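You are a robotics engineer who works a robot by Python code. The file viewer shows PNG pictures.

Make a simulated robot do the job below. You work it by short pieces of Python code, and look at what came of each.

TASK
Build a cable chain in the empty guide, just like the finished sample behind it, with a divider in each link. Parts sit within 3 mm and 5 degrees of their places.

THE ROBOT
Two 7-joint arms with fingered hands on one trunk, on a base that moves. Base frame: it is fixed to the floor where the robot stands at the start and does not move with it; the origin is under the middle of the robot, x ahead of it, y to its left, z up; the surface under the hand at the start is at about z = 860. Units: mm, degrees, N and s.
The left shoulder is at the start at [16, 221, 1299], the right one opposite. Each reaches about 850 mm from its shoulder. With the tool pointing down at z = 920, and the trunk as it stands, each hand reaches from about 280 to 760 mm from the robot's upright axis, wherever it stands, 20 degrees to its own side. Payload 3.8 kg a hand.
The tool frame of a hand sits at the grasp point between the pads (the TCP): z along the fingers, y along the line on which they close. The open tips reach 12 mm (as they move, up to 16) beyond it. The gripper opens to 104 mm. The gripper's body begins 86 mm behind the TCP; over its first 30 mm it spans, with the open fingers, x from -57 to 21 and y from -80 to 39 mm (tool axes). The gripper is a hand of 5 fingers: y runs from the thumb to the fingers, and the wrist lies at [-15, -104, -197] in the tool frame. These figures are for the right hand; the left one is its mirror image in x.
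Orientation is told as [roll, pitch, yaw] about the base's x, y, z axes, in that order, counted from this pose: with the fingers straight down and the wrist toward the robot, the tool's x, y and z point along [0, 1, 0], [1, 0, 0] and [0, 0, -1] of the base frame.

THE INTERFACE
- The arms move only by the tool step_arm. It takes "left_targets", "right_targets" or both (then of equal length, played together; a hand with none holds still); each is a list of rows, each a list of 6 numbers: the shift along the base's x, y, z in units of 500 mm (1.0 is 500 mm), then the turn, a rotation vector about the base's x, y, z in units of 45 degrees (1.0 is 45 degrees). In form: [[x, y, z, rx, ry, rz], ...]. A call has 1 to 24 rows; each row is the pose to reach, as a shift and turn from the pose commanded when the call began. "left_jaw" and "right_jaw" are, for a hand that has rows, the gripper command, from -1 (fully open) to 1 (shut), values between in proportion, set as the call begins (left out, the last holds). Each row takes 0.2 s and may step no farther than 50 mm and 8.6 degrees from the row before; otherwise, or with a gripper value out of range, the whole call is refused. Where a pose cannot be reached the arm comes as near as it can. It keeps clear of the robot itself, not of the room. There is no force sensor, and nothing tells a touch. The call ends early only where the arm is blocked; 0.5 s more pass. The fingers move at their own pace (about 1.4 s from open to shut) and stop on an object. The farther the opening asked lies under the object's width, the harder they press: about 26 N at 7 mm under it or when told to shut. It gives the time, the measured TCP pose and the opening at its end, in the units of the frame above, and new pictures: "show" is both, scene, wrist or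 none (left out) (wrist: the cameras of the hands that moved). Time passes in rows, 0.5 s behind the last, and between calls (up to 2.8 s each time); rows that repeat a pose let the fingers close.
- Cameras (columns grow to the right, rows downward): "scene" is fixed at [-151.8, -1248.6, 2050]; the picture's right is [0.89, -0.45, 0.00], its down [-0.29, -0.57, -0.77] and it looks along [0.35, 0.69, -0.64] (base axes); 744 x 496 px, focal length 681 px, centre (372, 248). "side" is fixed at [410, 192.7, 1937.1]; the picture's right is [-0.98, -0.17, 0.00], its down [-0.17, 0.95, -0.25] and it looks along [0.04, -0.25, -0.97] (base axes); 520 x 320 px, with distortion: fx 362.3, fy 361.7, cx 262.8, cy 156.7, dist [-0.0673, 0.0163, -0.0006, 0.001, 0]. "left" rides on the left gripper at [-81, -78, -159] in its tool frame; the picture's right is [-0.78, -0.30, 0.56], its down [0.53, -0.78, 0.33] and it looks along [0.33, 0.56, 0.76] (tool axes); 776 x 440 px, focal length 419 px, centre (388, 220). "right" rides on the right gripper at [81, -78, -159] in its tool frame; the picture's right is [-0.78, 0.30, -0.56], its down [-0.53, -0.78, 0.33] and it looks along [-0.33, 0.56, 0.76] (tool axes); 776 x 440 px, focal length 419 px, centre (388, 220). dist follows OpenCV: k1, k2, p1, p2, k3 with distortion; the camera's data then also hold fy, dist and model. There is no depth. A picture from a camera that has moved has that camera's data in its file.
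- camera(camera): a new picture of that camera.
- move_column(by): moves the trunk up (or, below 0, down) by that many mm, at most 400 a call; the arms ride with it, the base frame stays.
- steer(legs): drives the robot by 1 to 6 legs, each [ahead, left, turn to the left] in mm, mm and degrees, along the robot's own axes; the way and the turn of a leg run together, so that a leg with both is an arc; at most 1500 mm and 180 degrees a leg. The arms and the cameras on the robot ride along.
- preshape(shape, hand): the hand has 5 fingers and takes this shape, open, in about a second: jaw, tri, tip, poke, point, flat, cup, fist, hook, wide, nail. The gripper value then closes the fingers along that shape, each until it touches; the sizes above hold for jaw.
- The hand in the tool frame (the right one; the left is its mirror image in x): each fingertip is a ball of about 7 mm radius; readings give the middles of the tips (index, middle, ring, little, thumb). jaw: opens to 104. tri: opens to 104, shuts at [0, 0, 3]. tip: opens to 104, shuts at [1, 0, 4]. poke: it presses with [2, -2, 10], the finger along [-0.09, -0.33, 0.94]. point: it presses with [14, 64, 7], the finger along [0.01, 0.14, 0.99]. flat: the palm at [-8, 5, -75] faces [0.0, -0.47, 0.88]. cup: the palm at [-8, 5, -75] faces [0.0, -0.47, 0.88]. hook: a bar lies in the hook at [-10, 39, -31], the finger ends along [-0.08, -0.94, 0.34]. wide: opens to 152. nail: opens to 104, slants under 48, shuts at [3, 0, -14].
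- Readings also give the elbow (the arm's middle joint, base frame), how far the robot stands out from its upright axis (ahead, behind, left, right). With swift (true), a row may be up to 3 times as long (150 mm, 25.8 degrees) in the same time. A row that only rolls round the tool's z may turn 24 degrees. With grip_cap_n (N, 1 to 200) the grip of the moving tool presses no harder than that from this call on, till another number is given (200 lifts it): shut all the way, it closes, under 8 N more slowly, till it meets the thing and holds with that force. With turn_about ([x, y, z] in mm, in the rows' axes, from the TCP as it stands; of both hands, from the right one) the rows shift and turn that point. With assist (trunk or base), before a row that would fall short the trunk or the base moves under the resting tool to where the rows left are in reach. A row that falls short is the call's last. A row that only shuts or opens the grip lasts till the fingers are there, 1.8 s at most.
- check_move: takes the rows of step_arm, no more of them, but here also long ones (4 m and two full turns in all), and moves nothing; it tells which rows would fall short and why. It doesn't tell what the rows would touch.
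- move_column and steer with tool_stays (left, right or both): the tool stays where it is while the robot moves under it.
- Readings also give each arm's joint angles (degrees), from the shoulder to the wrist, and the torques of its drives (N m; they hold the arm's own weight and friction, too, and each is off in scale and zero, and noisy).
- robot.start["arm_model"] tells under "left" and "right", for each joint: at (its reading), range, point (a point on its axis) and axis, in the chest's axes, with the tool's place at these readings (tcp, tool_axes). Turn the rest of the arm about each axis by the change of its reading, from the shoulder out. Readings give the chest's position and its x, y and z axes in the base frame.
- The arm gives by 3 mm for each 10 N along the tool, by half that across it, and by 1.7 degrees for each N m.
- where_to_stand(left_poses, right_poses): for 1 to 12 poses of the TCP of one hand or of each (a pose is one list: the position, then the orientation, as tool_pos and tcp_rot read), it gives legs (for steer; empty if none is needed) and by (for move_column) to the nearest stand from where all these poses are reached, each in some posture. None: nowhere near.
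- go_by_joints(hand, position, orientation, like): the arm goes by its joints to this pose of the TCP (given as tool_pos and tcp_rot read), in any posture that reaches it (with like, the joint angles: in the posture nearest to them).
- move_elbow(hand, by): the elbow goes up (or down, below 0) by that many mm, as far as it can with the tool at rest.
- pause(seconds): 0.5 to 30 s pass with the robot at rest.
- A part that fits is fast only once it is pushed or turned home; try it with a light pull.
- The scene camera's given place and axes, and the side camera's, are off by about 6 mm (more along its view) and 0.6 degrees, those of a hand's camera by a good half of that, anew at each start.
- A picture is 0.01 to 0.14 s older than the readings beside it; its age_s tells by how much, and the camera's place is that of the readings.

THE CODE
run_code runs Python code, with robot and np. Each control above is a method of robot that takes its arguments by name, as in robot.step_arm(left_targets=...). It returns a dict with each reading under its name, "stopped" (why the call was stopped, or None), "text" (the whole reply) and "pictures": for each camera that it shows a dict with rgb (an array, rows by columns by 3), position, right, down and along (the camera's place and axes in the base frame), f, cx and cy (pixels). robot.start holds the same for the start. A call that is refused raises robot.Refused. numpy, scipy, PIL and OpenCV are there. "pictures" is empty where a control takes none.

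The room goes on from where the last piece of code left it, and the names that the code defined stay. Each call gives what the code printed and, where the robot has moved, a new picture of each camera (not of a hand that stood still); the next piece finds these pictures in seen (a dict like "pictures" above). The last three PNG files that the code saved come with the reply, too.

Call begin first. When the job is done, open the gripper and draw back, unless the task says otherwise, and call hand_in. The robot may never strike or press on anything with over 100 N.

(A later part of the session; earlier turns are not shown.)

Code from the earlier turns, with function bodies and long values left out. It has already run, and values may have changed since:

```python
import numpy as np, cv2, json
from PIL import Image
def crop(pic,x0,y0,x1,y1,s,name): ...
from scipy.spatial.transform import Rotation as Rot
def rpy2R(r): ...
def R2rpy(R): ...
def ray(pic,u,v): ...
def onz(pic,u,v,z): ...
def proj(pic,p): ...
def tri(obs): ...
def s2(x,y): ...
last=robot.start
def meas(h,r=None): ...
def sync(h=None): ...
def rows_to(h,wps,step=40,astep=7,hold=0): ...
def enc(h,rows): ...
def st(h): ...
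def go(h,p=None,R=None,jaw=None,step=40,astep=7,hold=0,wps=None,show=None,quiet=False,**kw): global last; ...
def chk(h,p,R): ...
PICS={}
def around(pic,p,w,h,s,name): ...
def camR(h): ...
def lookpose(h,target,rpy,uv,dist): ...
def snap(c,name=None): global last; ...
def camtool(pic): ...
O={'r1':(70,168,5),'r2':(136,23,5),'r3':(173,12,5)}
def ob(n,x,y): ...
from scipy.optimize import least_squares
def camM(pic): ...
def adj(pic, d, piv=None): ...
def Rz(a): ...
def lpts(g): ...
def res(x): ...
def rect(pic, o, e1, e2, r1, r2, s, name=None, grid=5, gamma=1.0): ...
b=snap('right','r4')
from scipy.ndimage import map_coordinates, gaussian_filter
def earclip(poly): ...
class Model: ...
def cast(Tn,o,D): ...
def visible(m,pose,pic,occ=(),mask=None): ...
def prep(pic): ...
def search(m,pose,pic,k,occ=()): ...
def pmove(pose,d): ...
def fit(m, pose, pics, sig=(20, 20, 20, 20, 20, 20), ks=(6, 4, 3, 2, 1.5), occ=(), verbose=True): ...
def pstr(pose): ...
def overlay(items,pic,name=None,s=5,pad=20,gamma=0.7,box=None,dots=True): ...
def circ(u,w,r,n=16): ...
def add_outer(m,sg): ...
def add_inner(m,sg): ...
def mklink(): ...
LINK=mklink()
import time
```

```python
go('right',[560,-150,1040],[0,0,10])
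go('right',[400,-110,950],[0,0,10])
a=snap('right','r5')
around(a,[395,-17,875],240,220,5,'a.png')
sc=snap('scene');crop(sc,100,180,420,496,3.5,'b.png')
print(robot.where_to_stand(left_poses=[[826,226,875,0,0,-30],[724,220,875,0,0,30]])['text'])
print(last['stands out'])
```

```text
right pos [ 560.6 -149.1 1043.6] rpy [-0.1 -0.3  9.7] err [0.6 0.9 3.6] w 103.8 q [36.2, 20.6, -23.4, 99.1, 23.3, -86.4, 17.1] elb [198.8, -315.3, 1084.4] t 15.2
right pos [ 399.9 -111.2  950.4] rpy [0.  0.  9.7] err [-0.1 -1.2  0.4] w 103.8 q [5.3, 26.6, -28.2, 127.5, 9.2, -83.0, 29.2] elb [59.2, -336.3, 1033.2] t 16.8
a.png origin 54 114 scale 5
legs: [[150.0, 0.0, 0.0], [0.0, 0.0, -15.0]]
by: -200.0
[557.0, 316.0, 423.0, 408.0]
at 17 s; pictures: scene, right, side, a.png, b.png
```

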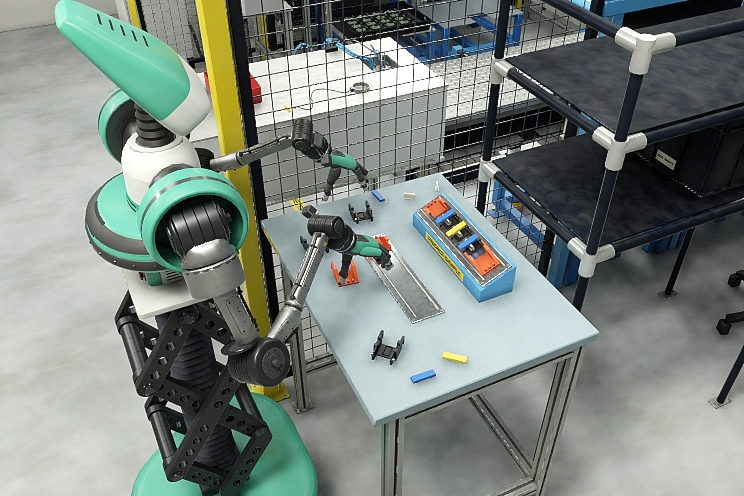

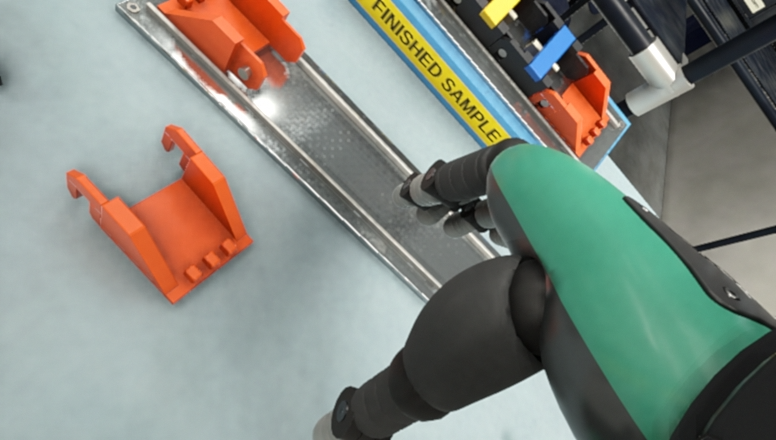

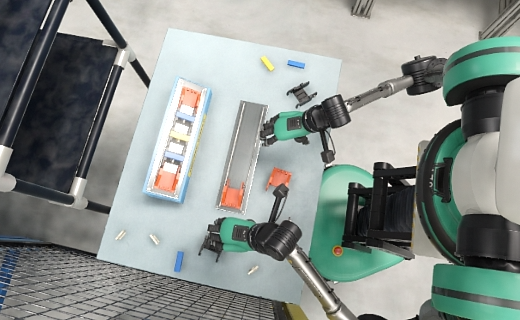

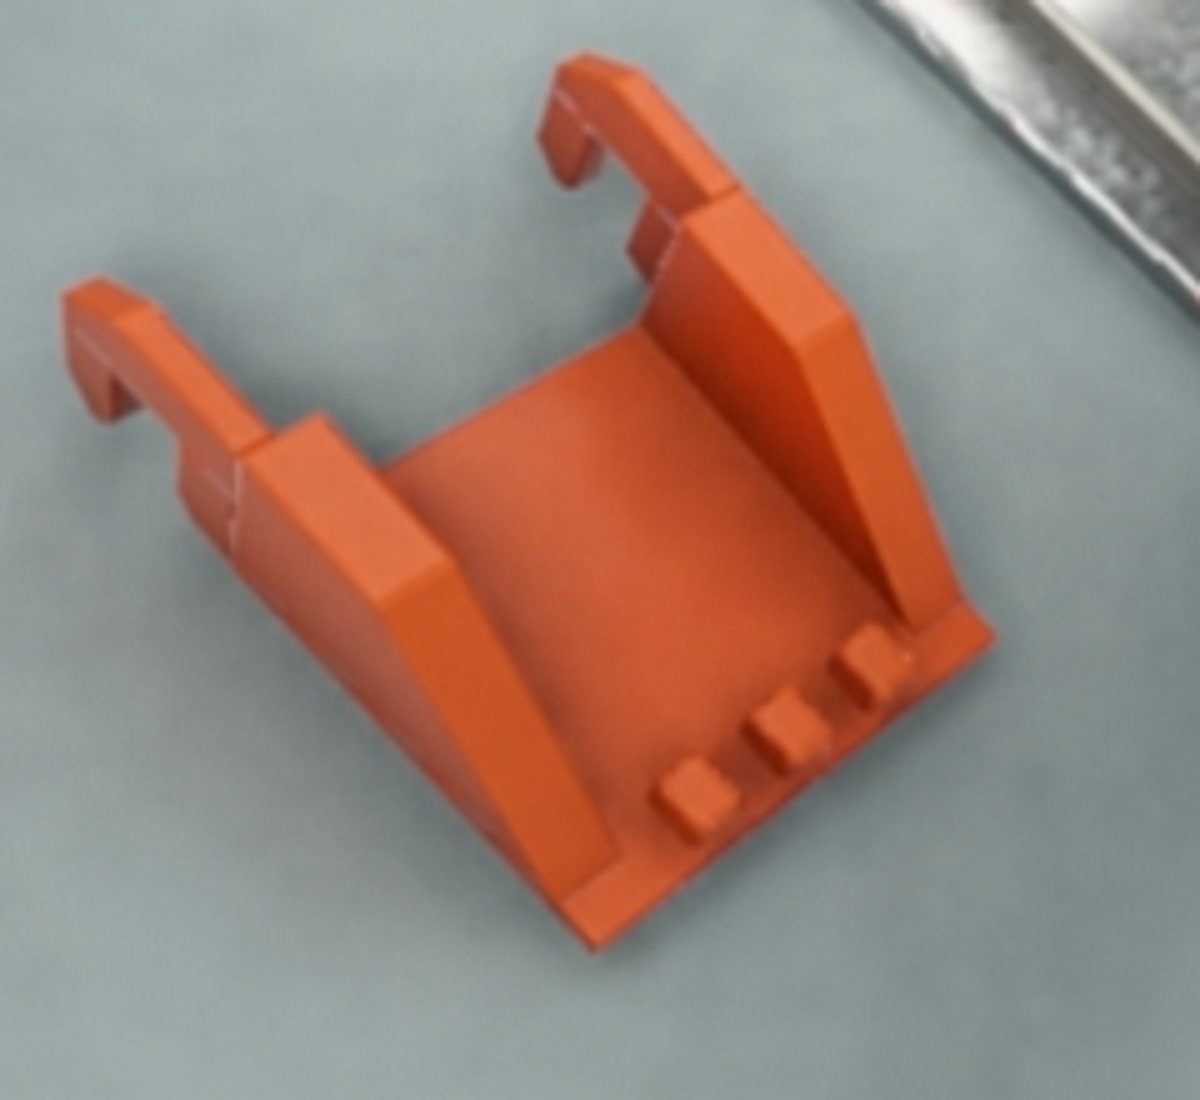

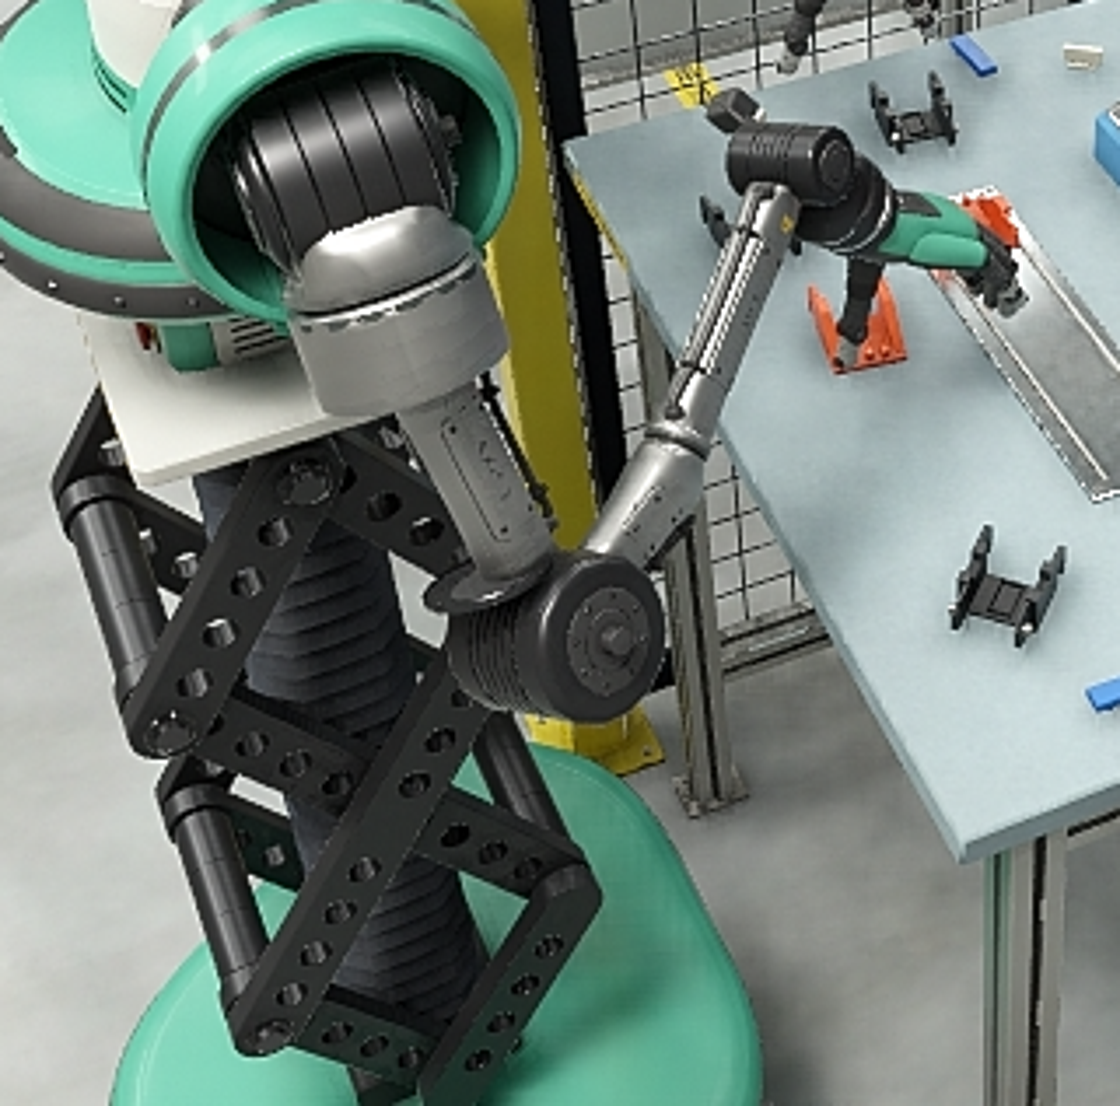

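```python
O['r5']=(54,114,5)
a=onz(*ob('r5',597,950),864);b=onz(*ob('r5',995,636),864);c=onz(*ob('r5',643,325),864)
print(a,b,c,np.linalg.norm(a-b))
ev=(b-a)/np.linalg.norm(b-a);eu=np.cross(ev,[0,0,1]);print(eu,(c-a)@eu)
o=(a+b)/2+eu*((c-a)@eu+18);o[2]=860
Re=np.array([eu,ev,[0,0,1]]).T
for nm,x,y,z in[('top1',690,222,892),('top2',800,348,892),('foot',915,635,864),('top1n',320,413,892),('top2n',450,560,892),('footn',618,858,864),('tooth',700,840,868),('tooth',740,797,868),('tooth',697,755,868),('tooth',660,795,868),('tooth3',875,625,868)]:
    print(nm,Re.T@(onz(*ob('r5',x,y),z)-o))
def mkend(fixed,Lf=36,Lt=0,Ls=31):
    m=Model();k=-1 if fixed else 1
    for sg in(1,-1):
        m.ext([(-18*k,0),(Lf*k,0),(Lf*k,4),(Ls*k,4),(Lt*k,32),(-18*k,32)],*sorted((sg*20,sg*28)))
        (add_inner if fixed else add_outer)(m,sg)
    m.box(*sorted((-18*k,Lf*k)),-20,20,0,4)
    return m.done()
print(o,np.degrees(np.arctan2(eu[1],eu[0])))
```

```text
[365.22 -44.84 864.  ] [420.96 -54.4  864.  ] [423.15  -0.46 864.  ] 56.555590223592986
[-0.17 -0.99  0.  ] -53.538119772181474
top1 [-17.77  20.94  32.  ]
top2 [-0.47 20.81 32.  ]
foot [29.57 20.77  4.  ]
top1n [-18.81 -20.04  32.  ]
top2n [ -0.91 -20.48  32.  ]
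footn [ 29.25 -20.57   4.  ]
tooth [ 33.27 -14.32   8.  ]
tooth [32.26 -8.19  8.  ]
tooth [25.83 -8.52  8.  ]
tooth [ 26.88 -14.18   8.  ]
tooth3 [26.09 16.26  8.  ]
[399.1 -14.6 860. ] -99.72883999645154
at 17 s; pictures: none, as the robot has not moved
```

```python
END=mkend(False,35,-0.5,29.3);FIX=mkend(True,35,-0.5,29.3)
pe=fit(END,(o,Re),PICS['r5']);overlay([(END,pe)],PICS['r5'],'a.png',s=5)
O['l1']=(426,103,4)
a=onz(*ob('l1',668,450),895);b=onz(*ob('l1',505,215),895);print(a,b)
ev=(b-a)/np.linalg.norm(b-a);eu=np.cross(ev,[0,0,1]);o=(a+b)/2-18*eu;o[2]=863
pf=fit(FIX,(o,Rz(-92)),PICS['l1']);overlay([(FIX,pf)],PICS['l1'],'b.png',s=6)
pf2=fit(FIX,pf,PICS['r5']);overlay([(FIX,pf2)],PICS['r5'],'c.png',s=6)
```

```text
fit c [399.23 -14.6  861.14] rpy [   1.1    -0.61 -100.24] n 493 inl 0.70 sd [0.2  0.17 0.41 0.47 0.33 0.16]
a.png origin 45 103 scale 5
[508.09  27.78 895.  ] [549.49  26.72 895.  ]
fit c [524.16  46.06 874.38] rpy [ -0.65   0.43 -92.37] n 439 inl 0.69 sd [0.31 0.12 0.57 0.31 0.27 0.17]
b.png origin 459 116 scale 5.584
fit c [529.4   50.7  864.95] rpy [  0.61   0.63 -92.68] n 323 inl 0.67 sd [1.   0.39 1.06 0.43 0.33 0.31]
c.png origin 139 -13 scale 6
at 17 s; pictures: a.png, b.png, c.png
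```

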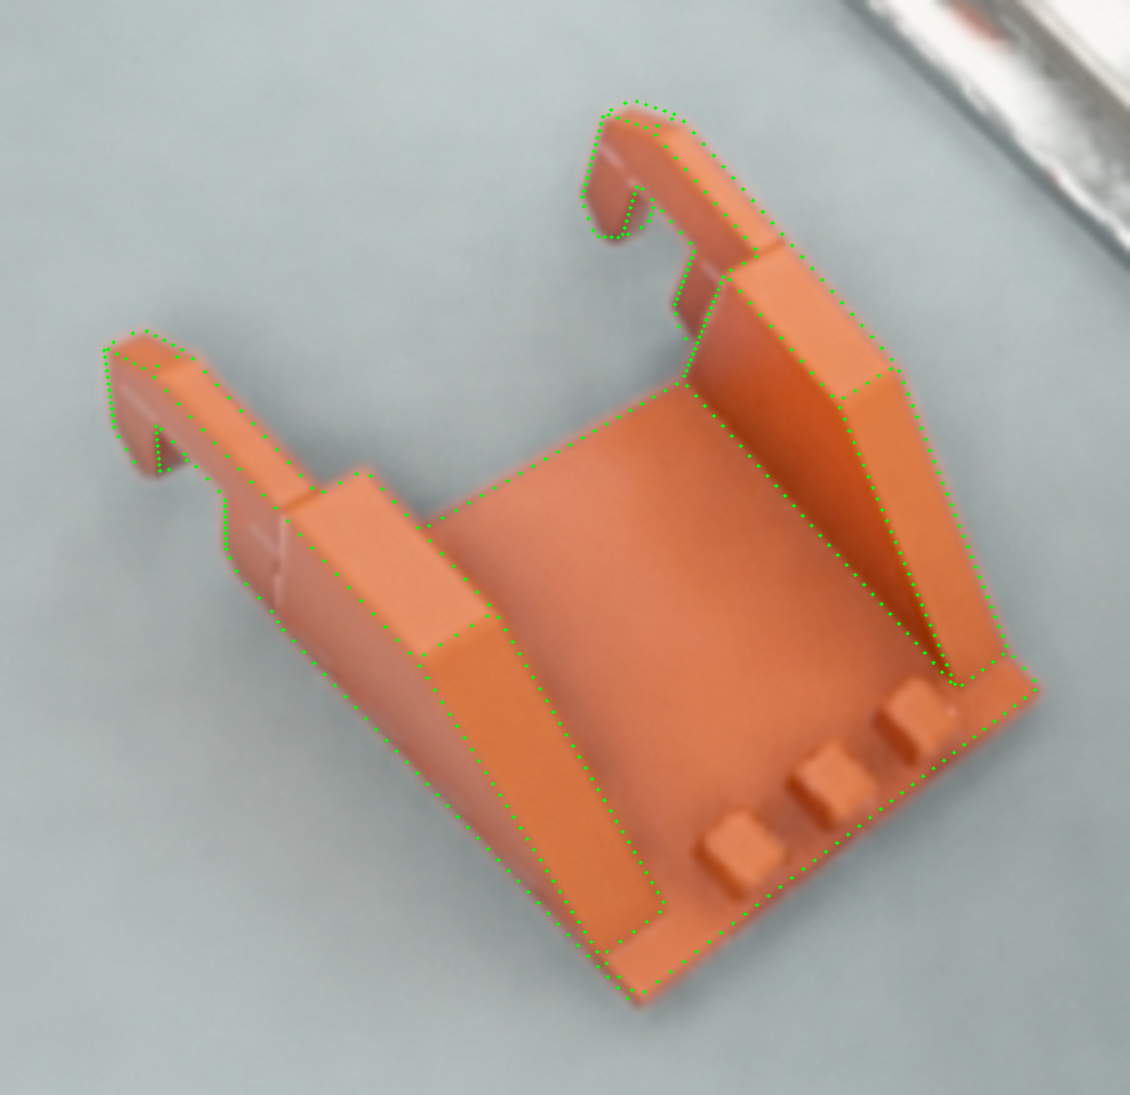

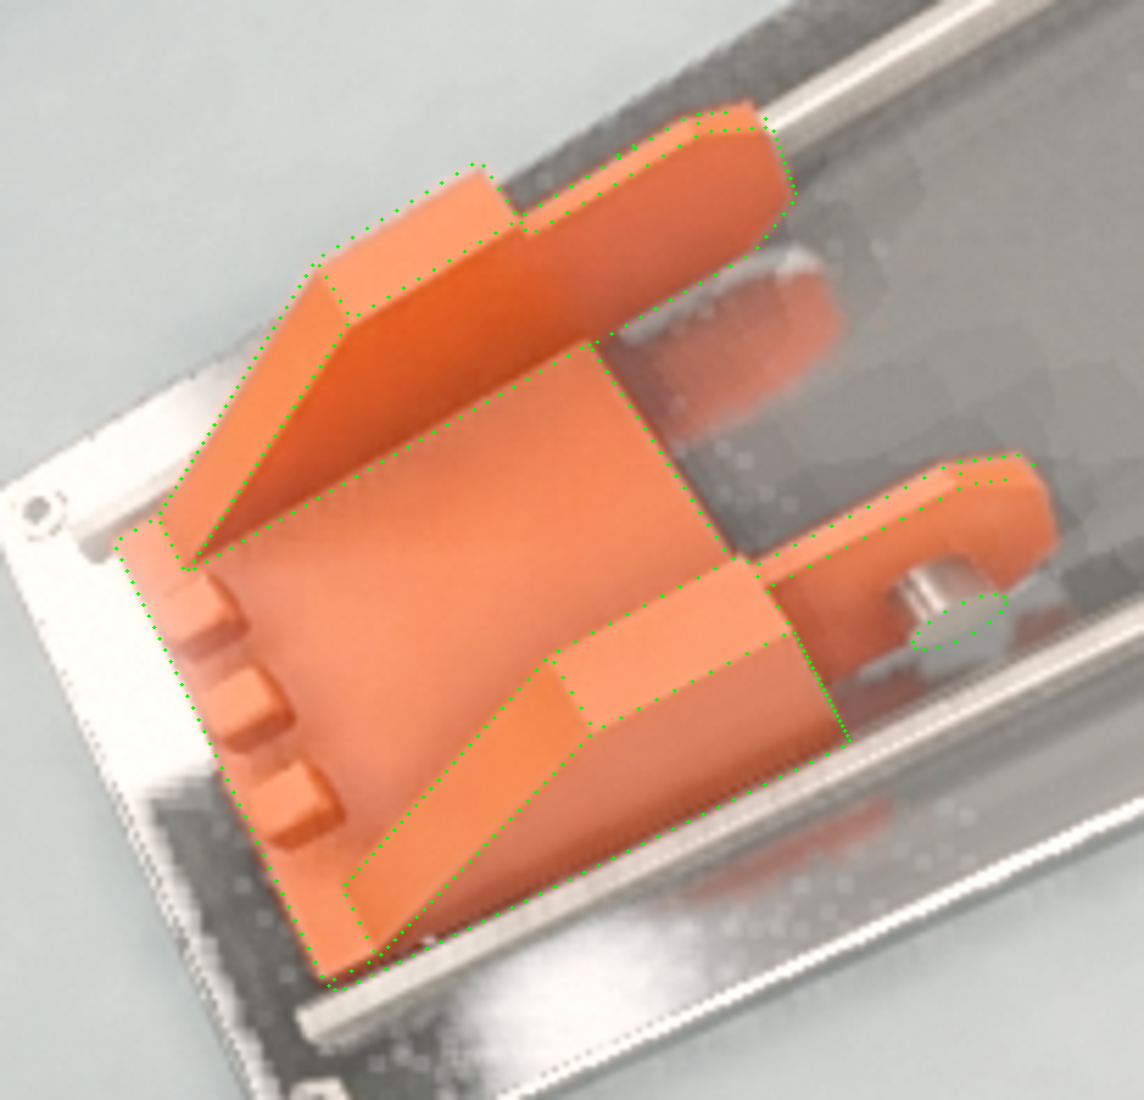

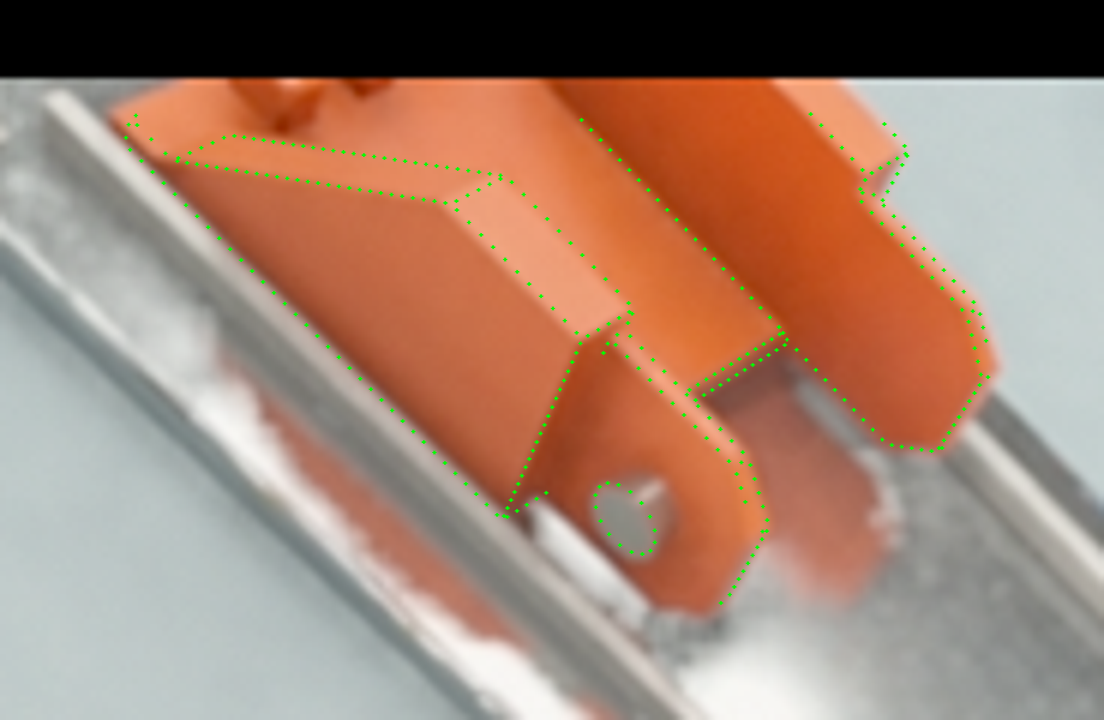

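```python
go('right',[430,-250,1020],[0,0,10])
go('left',[480,170,1020],[0,0,0])
last=robot.steer(legs=[[0,-110,0]]);print(last['text']);sync()
```

```text
right pos [ 428.5 -251.3 1021.6] rpy [ 0.1 -0.1  9.8] err [-1.5 -1.3  1.6] w 103.8 q [4.5, 39.7, -2.4, 127.5, 36.3, -83.9, 16.2] elb [57.4, -409.1, 1070.8] t 18.2
left pos [ 479.4  171.6 1021.7] rpy [ 0.  -0.1  0.1] err [-0.6  1.6  1.7] w 103.9 q [23.6, 30.8, -24.5, 118.4, 20.3, -90.7, 33.9] elb [141.2, 362.9, 1070.8] t 18.9
clock: 20.3
left_tool_pos: [480.0, 61.1, 1021.2]
left_tcp_rot: [-0.1, 0.0, 0.2]
left_gripper_width: 103.9
left_shape: jaw
left_fingertips: [[-5.9, 58.3, 2.5], [11.2, 58.6, 3.5], [28.0, 60.0, -0.1], [42.8, 57.3, -18.5], [-0.1, -59.3, 2.0]]
left_joint angles: [23.6, 30.8, -24.5, 118.3, 20.2, -90.7, 33.9]
left_joint torques: [10.21, 1.0, 4.87, 6.03, -0.39, 0.94, 0.11]
left_elbow: [139.0, 249.9, 1070.1]
right_tool_pos: [429.6, -360.6, 1021.5]
right_tcp_rot: [-0.1, 0.0, 9.8]
right_gripper_width: 103.8
right_shape: jaw
right_fingertips: [[6.7, 58.3, 3.0], [-10.6, 59.3, 4.5], [-28.0, 58.6, -0.2], [-43.1, 56.2, -19.5], [0.3, -59.3, 2.2]]
right_joint angles: [4.7, 39.7, -2.5, 127.5, 36.3, -84.0, 16.3]
right_joint torques: [8.89, 5.49, 3.81, 4.43, -0.36, 0.61, 0.11]
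right_elbow: [61.7, -517.9, 1075.8]
trunk travel left (down, up): [-369.0, 87.0]
robot x, y, heading: [-0.4, -112.2, 0.1]
stands out: [556.0, 316.0, 437.0, 481.0]
chest position: [-23.7, -109.4, 1298.9]
chest axes: [[0.9998, 0.0, -0.0217], [-0.0001, 1.0, -0.0029], [0.0217, 0.0029, 0.9998]]
at 20 s; pictures: scene, right, left, side
```

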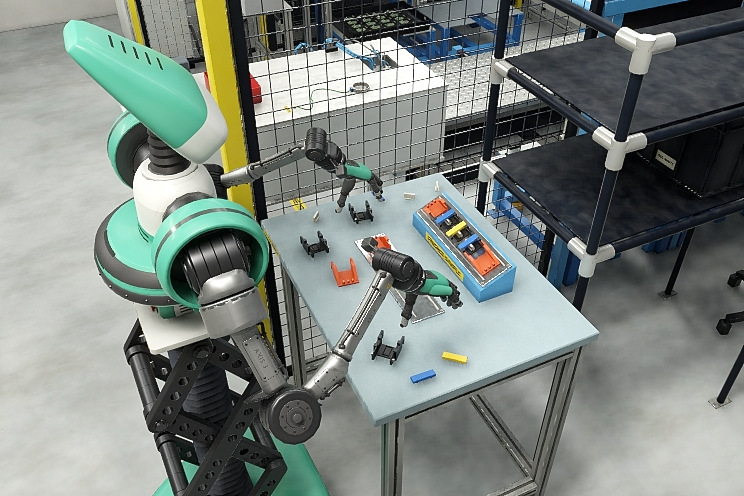

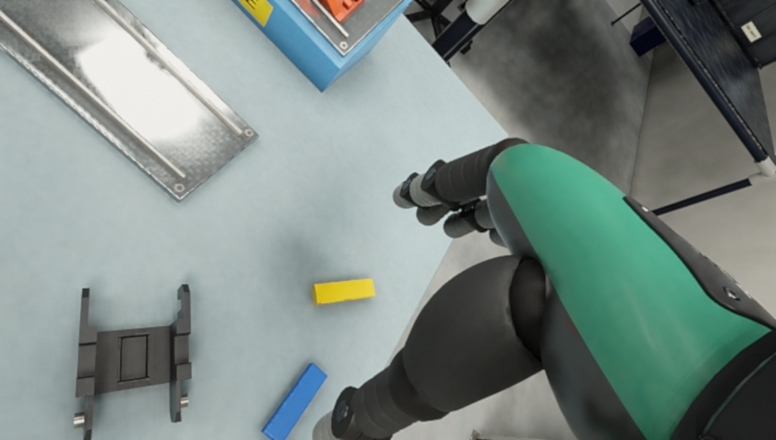

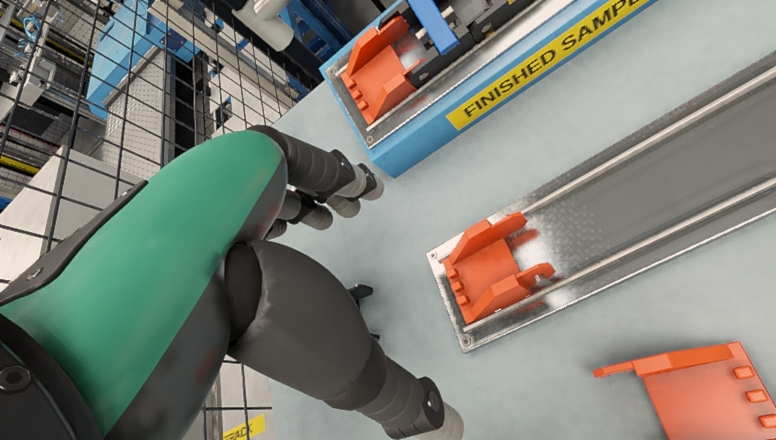

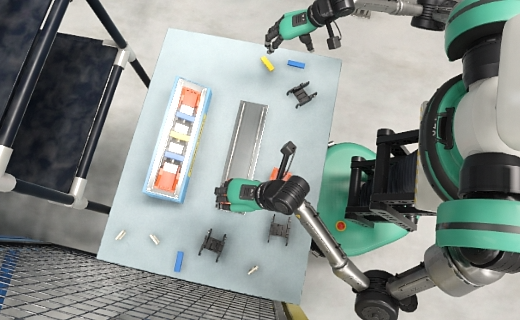

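```python
def handpts(h,p,R):
    T=np.array(last[h+'_fingertips']);return T@R.T+p
VP=[([0,0,0],(600,200),270),([0,0,-45],(560,150),290),([0,0,-85],(540,130),290),([0,0,30],(560,150),290),([0,20,0],(560,150),270),([20,0,0],(560,150),270),([-20,0,-30],(620,260),290),([0,-18,-20],(640,250),300)]
for rpy,uv,d in VP:
    p=lookpose('left',[528,45,880],rpy,uv,d);T=handpts('left',p,rpy2R(rpy))
    print(rpy,p,'minz',T[:,2].min().round(),'maxx',T[:,0].max().round(),chk('left',p,rpy).split('\n')[0][:150])
```

```text
[0, 0, 0] [499.63 146.51 968.32] minz 965.0 maxx 560.0 every row is in reach
[0, 0, -45] [548.95 166.73 968.84] minz 965.0 maxx 620.0 every row is in reach
[0, 0, -85] [618.1  139.35 959.47] minz 956.0 maxx 666.0 left hand would fall short: row 1 (row 1: the arm is stretched; short by 8.0 mm and 4.0 degrees; the last pose is in reach with the trunk moved by -50
[0, 0, 30] [415.84  96.74 968.84] minz 965.0 maxx 469.0 every row is in reach
[0, 20, 0] [495.25 144.52 968.27] minz 945.0 maxx 555.0 every row is in reach
[20, 0, 0] [467.03 113.98 981.46] minz 977.0 maxx 527.0 every row is in reach
[-20, 0, -30] [590.16 156.7  960.65] minz 951.0 maxx 663.0 every row is in reach
[0, -18, -20] [ 522.91  159.1  1000.82] minz 981.0 maxx 586.0 every row is in reach
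at 20 s; pictures: scene, side
```

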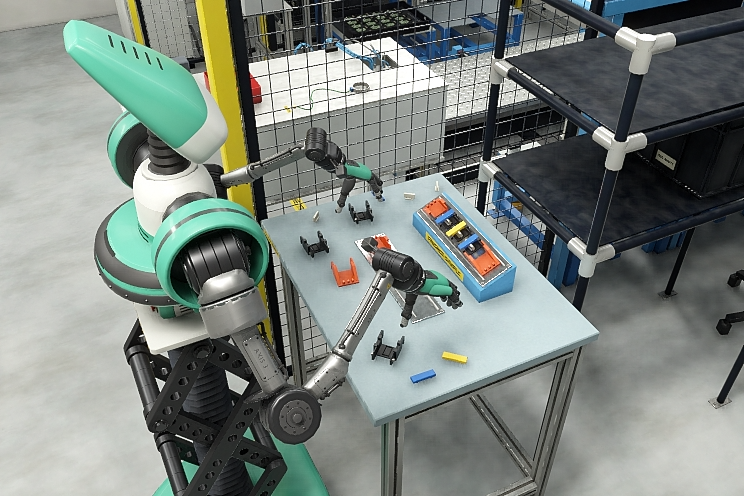

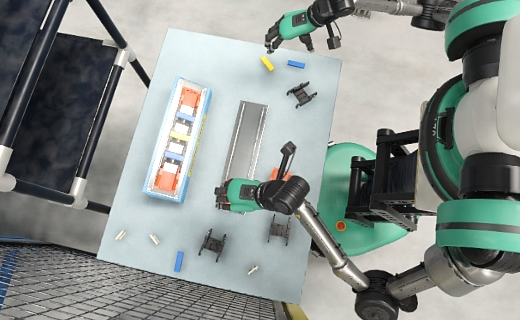

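```python
VP=[([0,0,30],(560,150),290),([20,0,0],(560,150),270),([0,20,0],(560,150),270),([0,0,0],(600,200),260),([0,-18,-20],(640,250),290),([0,0,-45],(560,150),290),([0,0,-72],(560,150),290),([-18,0,-20],(560,150),310)]
ims=[]
for i,(rpy,uv,d) in enumerate(VP):
    p=lookpose('left',[528,45,880],rpy,uv,d);T=handpts('left',p,rpy2R(rpy))
    if T[:,2].min()<935: print('skip',rpy,p);continue
    if not go('left',p,rpy): break
    pic=snap('left','lc%d'%i);ims.append(pic['rgb'])
while len(ims)%2: ims.append(ims[0]*0)
Image.fromarray(np.vstack([np.hstack(ims[i:i+2]) for i in range(0,len(ims),2)])).save('a.png')
```

```text
left pos [417.2  94.7 969.4] rpy [-0.2  0.  30. ] err [ 1.36 -2.04  0.56] w 103.9 q [8.9, 29.8, -24.8, 126.3, -1.1, -99.9, 59.7] elb [76.8, 242.4, 1042.5] t 21.7
left pos [466.9 110.9 982.9] rpy [20.4  0.3  0.1] err [-0.13 -3.08  1.44] w 103.9 q [22.6, 36.0, -33.7, 117.8, 5.9, -93.5, 30.5] elb [127.5, 267.0, 1075.4] t 23.4
left pos [495.6 141.2 969.6] rpy [-0.2 20.  -0.4] err [ 0.35 -3.32  1.33] w 103.9 q [30.7, 31.5, -19.8, 95.1, 34.0, -95.8, 19.4] elb [163.7, 253.5, 1091.2] t 25.0
left pos [503.7 143.  959.6] rpy [ 0.3  0.  -0.1] err [ 0.13 -2.75  0.44] w 103.9 q [15.6, 36.4, -16.3, 108.6, 25.4, -75.0, 24.4] elb [101.9, 276.1, 1070.3] t 25.9
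left pos [527.7 154.1 993.5] rpy [  0.4 -18.  -20.1] err [-0.17 -2.33  0.94] w 103.9 q [8.0, 45.0, -9.0, 108.6, 47.0, -48.3, -0.4] elb [69.9, 314.5, 1092.1] t 27.1
left pos [547.7 162.4 969.3] rpy [  0.2   0.1 -45.4] err [-1.25 -4.33  0.46] w 103.9 q [34.8, 42.5, -24.7, 82.3, 69.2, -69.3, -34.7] elb [160.9, 297.0, 1125.2] t 28.7
left pos [603.1 140.4 970.3] rpy [  0.1   0.2 -72.2] err [ 1.17 -3.55  1.46] w 103.9 q [58.7, 26.2, -31.8, 42.8, 75.5, -81.8, -74.2] elb [256.0, 224.5, 1175.2] t 30.1
left pos [496.1 194.5 948.6] rpy [-17.8   0.  -20. ] err [ 0.28 -0.55 -0.55] w 103.9 q [16.8, 50.1, -13.5, 90.6, 75.3, -61.9, -9.9] elb [93.4, 326.6, 1120.2] t 32.2
at 32 s; pictures: scene, left, side, a.png
```

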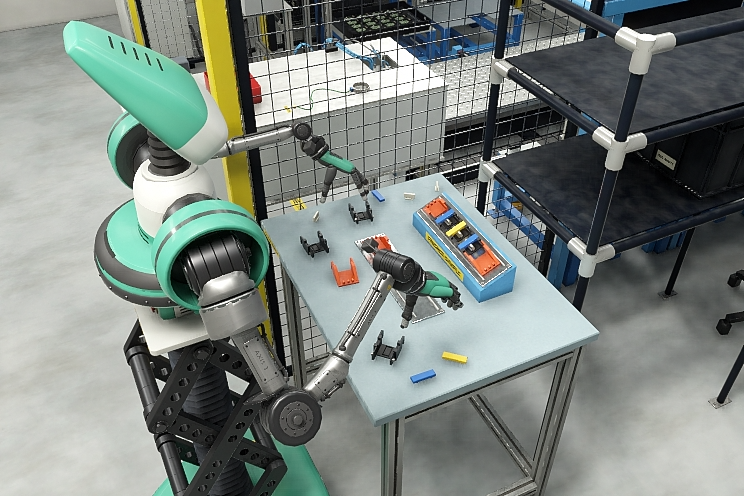

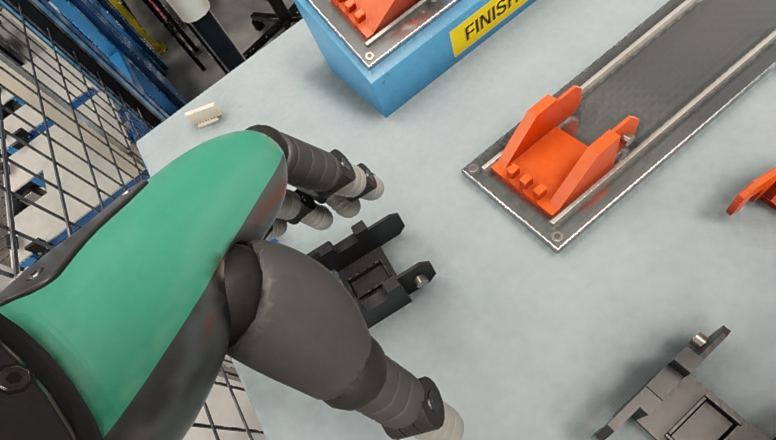

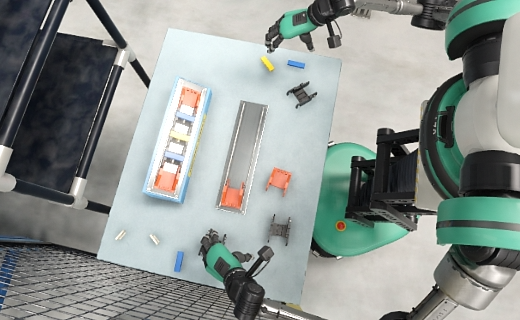

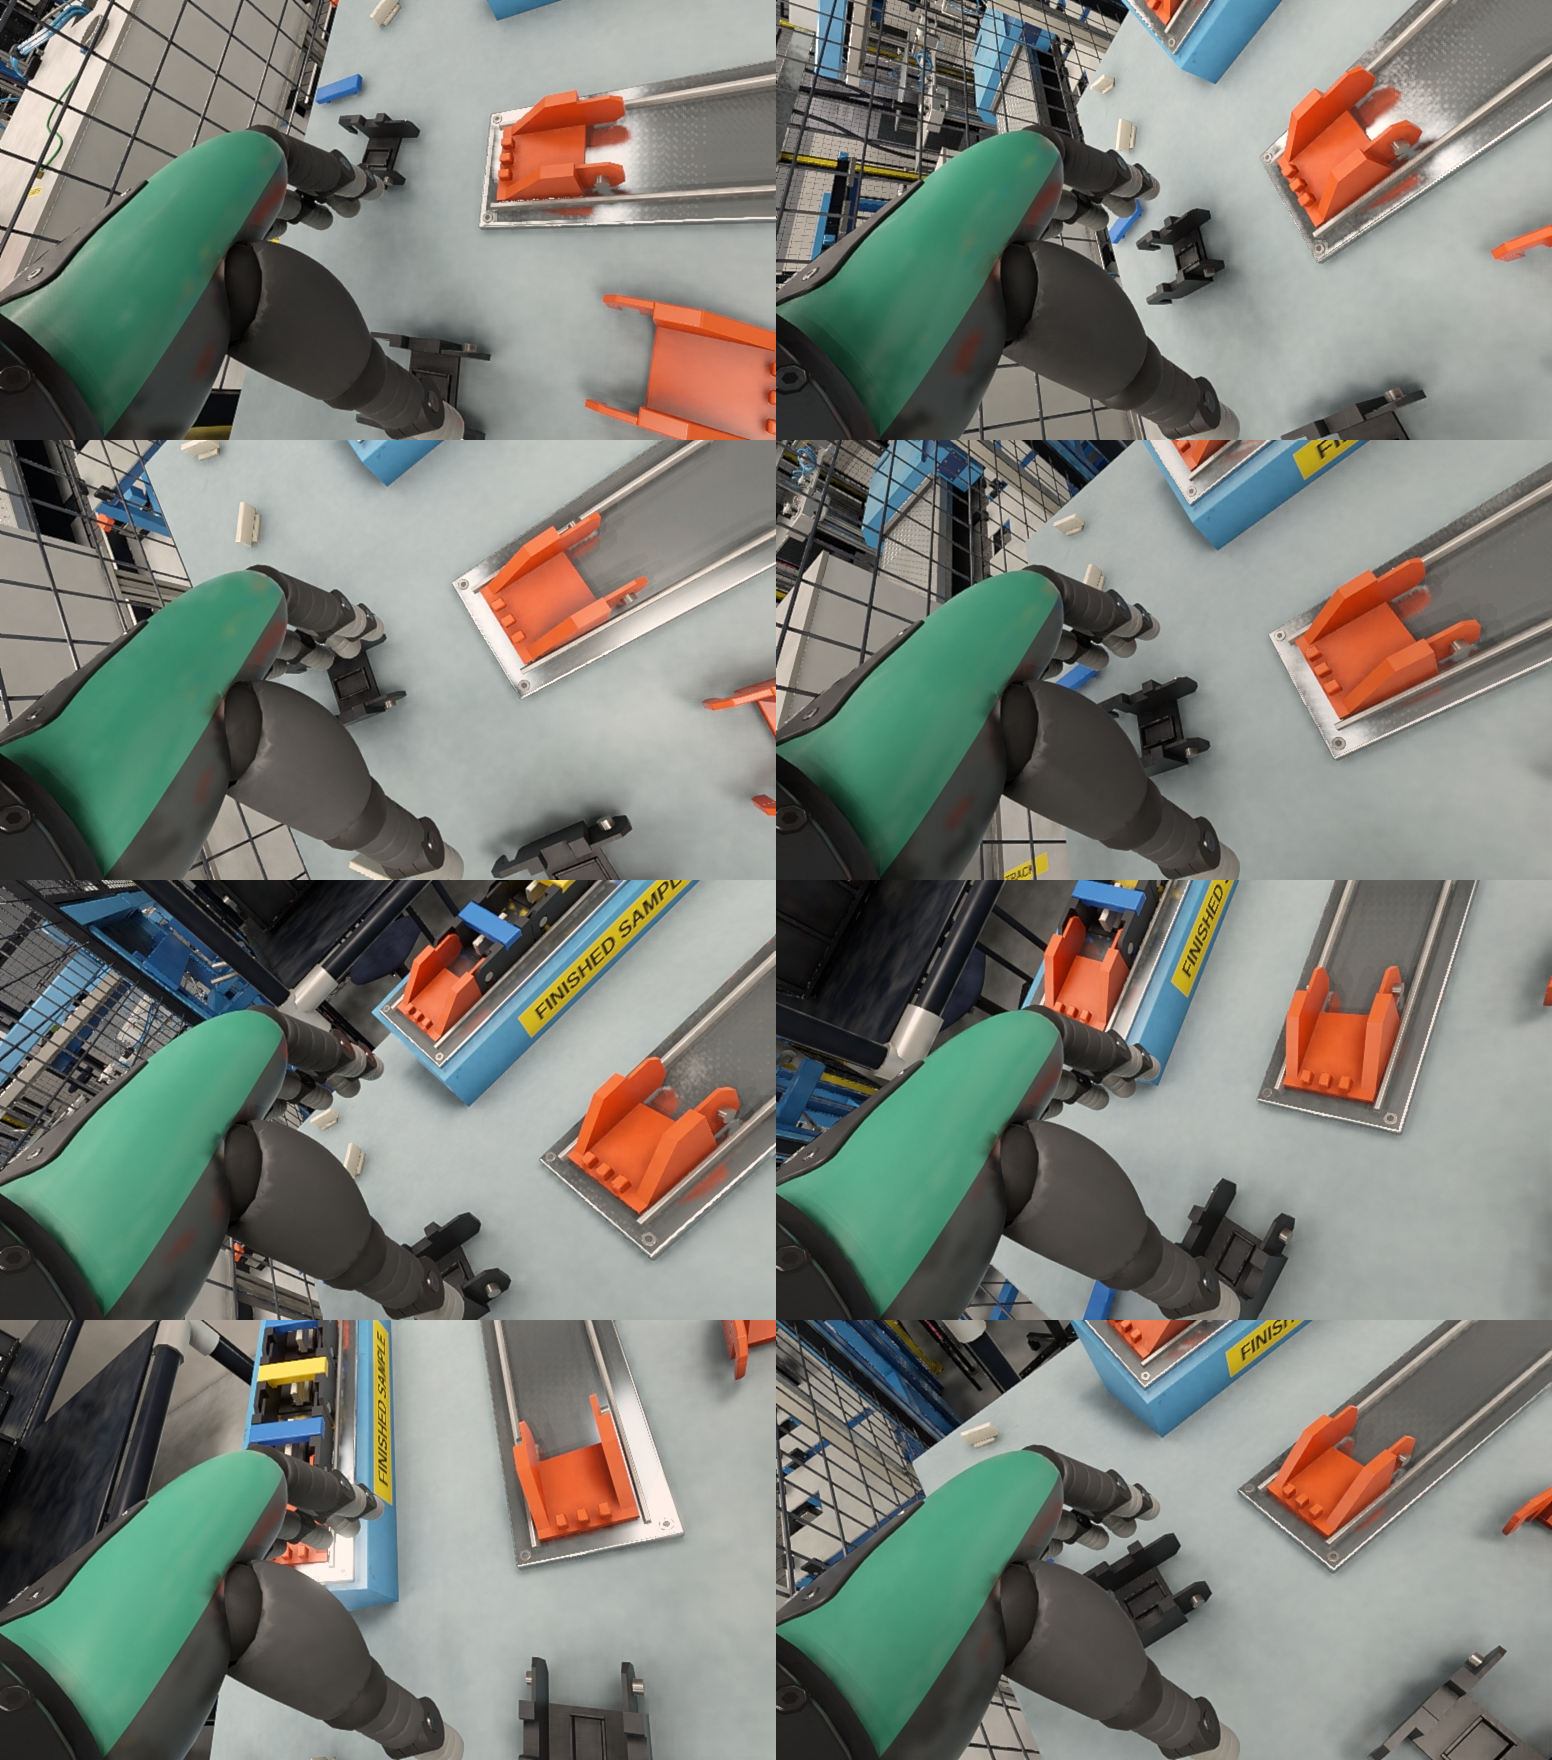

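```python
names=['lc%d'%i for i in range(8)]
fits={}
for n in names:
    fits[n]=fit(FIX,(np.array([527,48,868.]),Rz(-92.5)),PICS[n],ks=(10,7,4,3,2,1.5))
def calib(data,nobj,x0obj,freef=False):
    # data: list of (pic,objindex,(S,q,n,w))
    pl=[]
    for d in data:
        if not any(d[0] is p for p in pl): pl.append(d[0])
    def res(x):
        m=x[:6];sc=x[6:9];f=x[9];ob_=x[10:10+4*nobj].reshape(-1,4);nz=x[10+4*nobj:].reshape(-1,6);r=[]
        pa=[adj(adj(p,m),nz[i]) for i,p in enumerate(pl)]
        for p in pa:p['f']=419*(1+f)
        for pic,k,(S_,q,n,w) in data:
            p=pa[[pic is x_ for x_ in pl].index(True)]
            e=np.sum((proj(p,(S_*(1+sc))@Rz(ob_[k,3]).T+ob_[k,:3])-q)*n,1)
            r.append(np.sqrt(w)*np.sign(e)*np.sqrt(np.log1p((e/0.5)**2))*0.5)
        r+=[m[:3]/4,m[3:]/0.5,sc/0.02,[f/(0.01 if freef else 1e-5)],(nz[:,:3]/0.8).ravel(),(nz[:,3:]/0.08).ravel()]
        return np.concatenate(r)
    s=least_squares(res,np.r_[np.zeros(10),np.ravel(x0obj),np.zeros(6*len(pl))]);x=s.x
    sd=np.sqrt(np.diag(np.linalg.inv(s.jac.T@s.jac)))
    print('mount',x[:6],sd[:6],'scale',x[6:9]*100,'f',x[9]*100);print('obj',x[10:10+4*nobj],sd[10:10+4*nobj]);print(x[10+4*nobj:].reshape(-1,6))
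    return x
data=[(PICS[n],0,search(FIX,fits[n],PICS[n],1.5)) for n in names]
xl=calib(data,1,[527,48,866,-92.5])
xl2=calib(data,1,[527,48,866,-92.5],True)
for n in names: 
    pic=PICS[n];print(camtool(pic))
```

```text
fit c [527.96  48.05 873.16] rpy [  0.23   1.13 -92.13] n 467 inl 0.78 sd [0.46 0.2  0.69 0.3  0.28 0.18]
fit c [525.2   45.25 871.74] rpy [  0.     1.07 -92.2 ] n 470 inl 0.77 sd [0.37 0.18 0.54 0.28 0.25 0.16]
fit c [526.94  45.42 873.95] rpy [ -0.25   0.34 -92.3 ] n 422 inl 0.78 sd [0.18 0.13 0.65 0.51 0.31 0.17]
fit c [525.    47.09 874.76] rpy [ -0.39   0.38 -92.33] n 442 inl 0.62 sd [0.3  0.11 0.56 0.36 0.27 0.17]
fit c [522.41  47.67 873.55] rpy [ -0.09   0.86 -92.19] n 464 inl 0.70 sd [0.31 0.18 0.49 0.41 0.25 0.2 ]
fit c [522.15  45.56 873.49] rpy [  0.02  -0.99 -92.71] n 468 inl 0.71 sd [0.26 0.33 0.59 0.58 0.3  0.21]
fit c [524.78  51.48 878.79] rpy [ -9.55  -1.15 -98.54] n 293 inl 0.47 sd [0.26 0.63 1.04 0.62 0.61 0.28]
fit c [524.37  47.4  875.46] rpy [ -0.24  -1.04 -92.8 ] n 450 inl 0.71 sd [0.34 0.45 0.65 0.58 0.31 0.25]
mount [ 1.07  2.64  2.64  0.02 -0.29  0.03] [1.24 1.01 1.86 0.19 0.13 0.21] scale [ 1.87  0.57 -3.38] f 3.5219483140595615e-06
obj [526.21  48.8  869.52 -92.21] [0.63 0.64 1.42 0.27]
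[[ 0.82  0.54 -1.09 -0.02  0.08  0.  ]
 [-0.37 -0.55  0.13  0.01  0.01 -0.06]
 [-0.81  0.5  -0.11 -0.02 -0.05  0.01]
 [ 0.17 -0.27 -0.45  0.02  0.01 -0.  ]
 [-0.06 -0.65  0.81  0.05 -0.03  0.  ]
 [-1.61  0.98  0.42 -0.05 -0.08  0.02]
 [ 2.3  -0.96 -0.19  0.02  0.1  -0.01]
 [-0.39  0.52  0.59 -0.02 -0.05  0.03]]
mount [ 0.78  3.13  1.41  0.1  -0.12 -0.04] [1.25 1.04 1.96 0.2  0.15 0.21] scale [ 1.69  0.42 -3.71] f 0.9679385775895801
obj [526.14  48.79 869.38 -92.18] [0.63 0.64 1.42 0.27]
[[ 0.75  0.57 -1.19 -0.01  0.08  0.01]
 [-0.36 -0.61  0.05  0.01  0.01 -0.06]
 [-0.88  0.45 -0.18 -0.01 -0.05  0.01]
 [ 0.19 -0.25 -0.29  0.02  0.02 -0.  ]
 [ 0.05 -0.51  1.04  0.03 -0.02 -0.  ]
 [-1.6   0.94  0.38 -0.04 -0.08  0.03]
 [ 2.32 -1.02 -0.23  0.03  0.1  -0.01]
 [-0.44  0.55  0.48 -0.02 -0.05  0.04]]
[ -80.77  -78.87 -160.82]
[ -80.39  -80.27 -159.83]
[ -81.61  -80.77 -159.53]
[ -80.21  -79.16 -159.22]
[ -80.37  -79.31 -159.66]
[ -81.52  -78.41 -160.45]
[ -81.12  -80.05 -159.66]
[ -83.36  -78.67 -160.4 ]
at 32 s; pictures: none, as the robot has not moved
```

```python
G=dict(H=32,F=4,W=28,w=20,L=18,Lf=36,Lt=0,Ls=30,No=9.3,Ni=8.6,Nz=24,oi=24.5,oe=41,oc=35,oh=26,sf=25.4,sr=34.6,st=20.6,it=28.5,ib=3.5,ie=41,ic=35.5,ih=23,il=9,iw=22.3,pz=16,pr=4.1,pw=28,su=13,sv=7,sh=7,rt=1.5,ob=2,ot=38,ol=6,sl=7.5)
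def add_outer(m,sg,g):
    m.ext([(-g['L'],g['ob']),(-23.5,g['ob']),(-g['sf'],5.5),(-g['sf'],g['st']),(-g['sr'],g['st']),(-g['sr'],g['sl']),(-g['ot'],g['ob']),(-g['oe'],g['ol']),(-g['oe'],g['oh']),(-g['oc'],g['H']),(-g['L'],g['H'])],*sorted((sg*g['oi'],sg*g['W'])))
def add_inner(m,sg,g):
    m.ext([(g['L'],g['ib']),(g['ic'],g['ib']),(g['ie'],g['il']),(g['ie'],g['ih']),(g['ic'],g['it']),(g['L'],g['it'])],*sorted((sg*g['w'],sg*g['iw'])))
    m.ext([(g['L'],g['ib']),(g['ic'],g['ib']),(g['ie'],g['il']),(g['ie'],g['ih']),(38.5,25.5),(g['L'],25.5)],*sorted((sg*g['iw'],sg*23.3)),edges=False)
    m.ext(circ(30,g['pz'],g['pr']),*sorted((sg*23,sg*g['pw'])),edges='rim')
def mk(kind,g):
    m=Model();L,H,F=g['L'],g['H'],g['F']
    if kind=='link':
        for sg in(1,-1):
            m.ext([(-L,0),(L,0),(L,H),(g['No'],H),(g['Ni'],g['Nz']),(-g['Ni'],g['Nz']),(-g['No'],H),(-L,H)],*sorted((sg*g['w'],sg*g['W'])))
            add_outer(m,sg,g);add_inner(m,sg,g)
            m.box(-g['su']-g['rt'],g['su']+g['rt'],*sorted((sg*g['sv'],sg*(g['sv']+g['rt']))),F,g['sh']);m.box(*sorted((sg*g['su'],sg*(g['su']+g['rt']))),-g['sv'],g['sv'],F,g['sh'])
        m.box(-L,L,-g['w'],g['w'],0,F)
    else:
        k=-1 if kind=='fix' else 1
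        for sg in(1,-1):
            m.ext([(-L*k,0),(g['Lf']*k,0),(g['Lf']*k,F),(g['Ls']*k,F),(g['Lt']*k,H),(-L*k,H)],*sorted((sg*g['w'],sg*g['W'])))
            (add_inner if k<0 else add_outer)(m,sg,g)
            if k<0: m.box(-40,250,*sorted((sg*30,sg*33)),0,6,edges=False)
        m.box(*sorted((-L*k,g['Lf']*k)),-g['w'],g['w'],0,F)
    return m
def samples(m,ref=None,ds=1.5):
    E=np.array(m.E,float)
    if ref is None:
        ei=[];tt=[]
        for i,(a,b) in enumerate(E):
            L=np.linalg.norm(b-a)
            if L<1e-6: continue
            n=max(1,int(L/ds));ei+=[i]*n;tt+=list((np.arange(n)+.5)/n)
        ref=(np.array(ei),np.array(tt))
    ei,tt=ref
    return E[ei,0]+(E[ei,1]-E[ei,0])*tt[:,None],ref
def build(kind,g,keys=()):
    m=mk(kind,g).done();S_,ref=samples(m);m.dS={}
    for k in keys:
        g2=dict(g);g2[k]+=0.01;m.dS[k]=(samples(mk(kind,g2),ref)[0]-S_)/0.01
    return m
from scipy.spatial import cKDTree
def calib2(obs,objs,keys,mounts):
    # obs: (picname,objname,pose)
    ms={k:build(k,G,keys) for k in('link','fix','end')};dat=[]
    for n,on,po in obs:
        m=ms[objs[on][0]];po=fit(m,po,PICS[n],ks=(3,2,1.5),verbose=False);S_,q,nn,w=search(m,po,PICS[n],1.5)
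        idx=cKDTree(m.S).query(S_)[1];dat.append((n,on,S_,np.stack([m.dS[k][idx] for k in keys],-1),q,nn,w))
    pn=sorted({o[0] for o in obs});on_=list(objs);nk=len(keys)
    def un(x): return x[:12].reshape(2,6),x[12:12+nk],x[12+nk:12+nk+4*len(on_)].reshape(-1,4),x[12+nk+4*len(on_):].reshape(-1,6)
    def res(x):
        mo,dg,ob_,nz=un(x);r=[]
        pa={n:adj(adj(PICS[n],mo[0 if n[0]=='l' else 1]),nz[i]) for i,n in enumerate(pn)}
        for n,on,S_,dS,q,nn,w in dat:
            o=ob_[on_.index(on)];e=np.sum((proj(pa[n],(S_+dS@dg)@Rz(o[3]).T+o[:3])-q)*nn,1)
            r.append(np.sqrt(w)*np.sign(e)*np.sqrt(np.log1p((e/0.5)**2))*0.5)
        zs=[ob_[i,2] for i,k in enumerate(on_) if objs[k][0]!='fix']
        r+=[(mo[:,:3]/3).ravel(),(mo[:,3:]/0.35).ravel(),dg/np.array([0.05 if k=='W' else 0.8 for k in keys]),(nz[:,:3]/0.8).ravel(),(nz[:,3:]/0.08).ravel(),(np.array(zs)-np.mean(zs))/0.05]
        return np.concatenate(r)
    s=least_squares(res,np.r_[np.ravel(mounts),np.zeros(nk),np.ravel([objs[k][1] for k in on_]),np.zeros(6*len(pn))],max_nfev=15)
    sd=np.sqrt(np.diag(np.linalg.inv(s.jac.T@s.jac)));mo,dg,ob_,nz=un(s.x)
    print('mount',mo,un(sd)[0]);print({k:round(G[k]+d,2) for k,d in zip(keys,dg)});print(dict(zip(on_,ob_)));print('noise sd',nz.std(0))
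    return mo,dg,dict(zip(on_,ob_)),dict(zip(pn,nz))
FIX=build('fix',G);LINK=build('link',G);END=build('end',G)
fits['lc6']=fit(FIX,(np.array([522,45,873.]),Rz(-92.5)),PICS['lc6'],sig=(5,5,3,.3,.3,.3),ks=(6,4,3,2,1.5))
fits['lc6']=fit(FIX,fits['lc6'],PICS['lc6'],ks=(2,1.5))
pl=fit(LINK,(np.array([553,205,868.]),Rz(-100)),PICS['lc1'],sig=(20,20,3,.3,.3,20),ks=(12,10,7,4,3,2,1.5))
overlay([(LINK,pl)],PICS['lc1'],'a.png')
overlay([(FIX,fits['lc6'])],PICS['lc6'],'b.png')
```

```text
fit c [521.75  47.75 872.17] rpy [ -0.05  -0.05 -92.43] n 380 inl 0.89 sd [0.1  0.3  0.56 0.2  0.18 0.13]
fit c [521.73  47.39 871.89] rpy [ -0.19  -1.02 -92.4 ] n 380 inl 0.90 sd [0.15 0.39 0.63 0.64 0.37 0.19]
fit c [554.8  196.54 863.87] rpy [   0.01   -0.07 -100.82] n 720 inl 0.77 sd [0.46 0.6  0.61 0.18 0.17 0.16]
a.png origin 339 188 scale 5
b.png origin 492 54 scale 5
at 32 s; pictures: a.png, b.png
```

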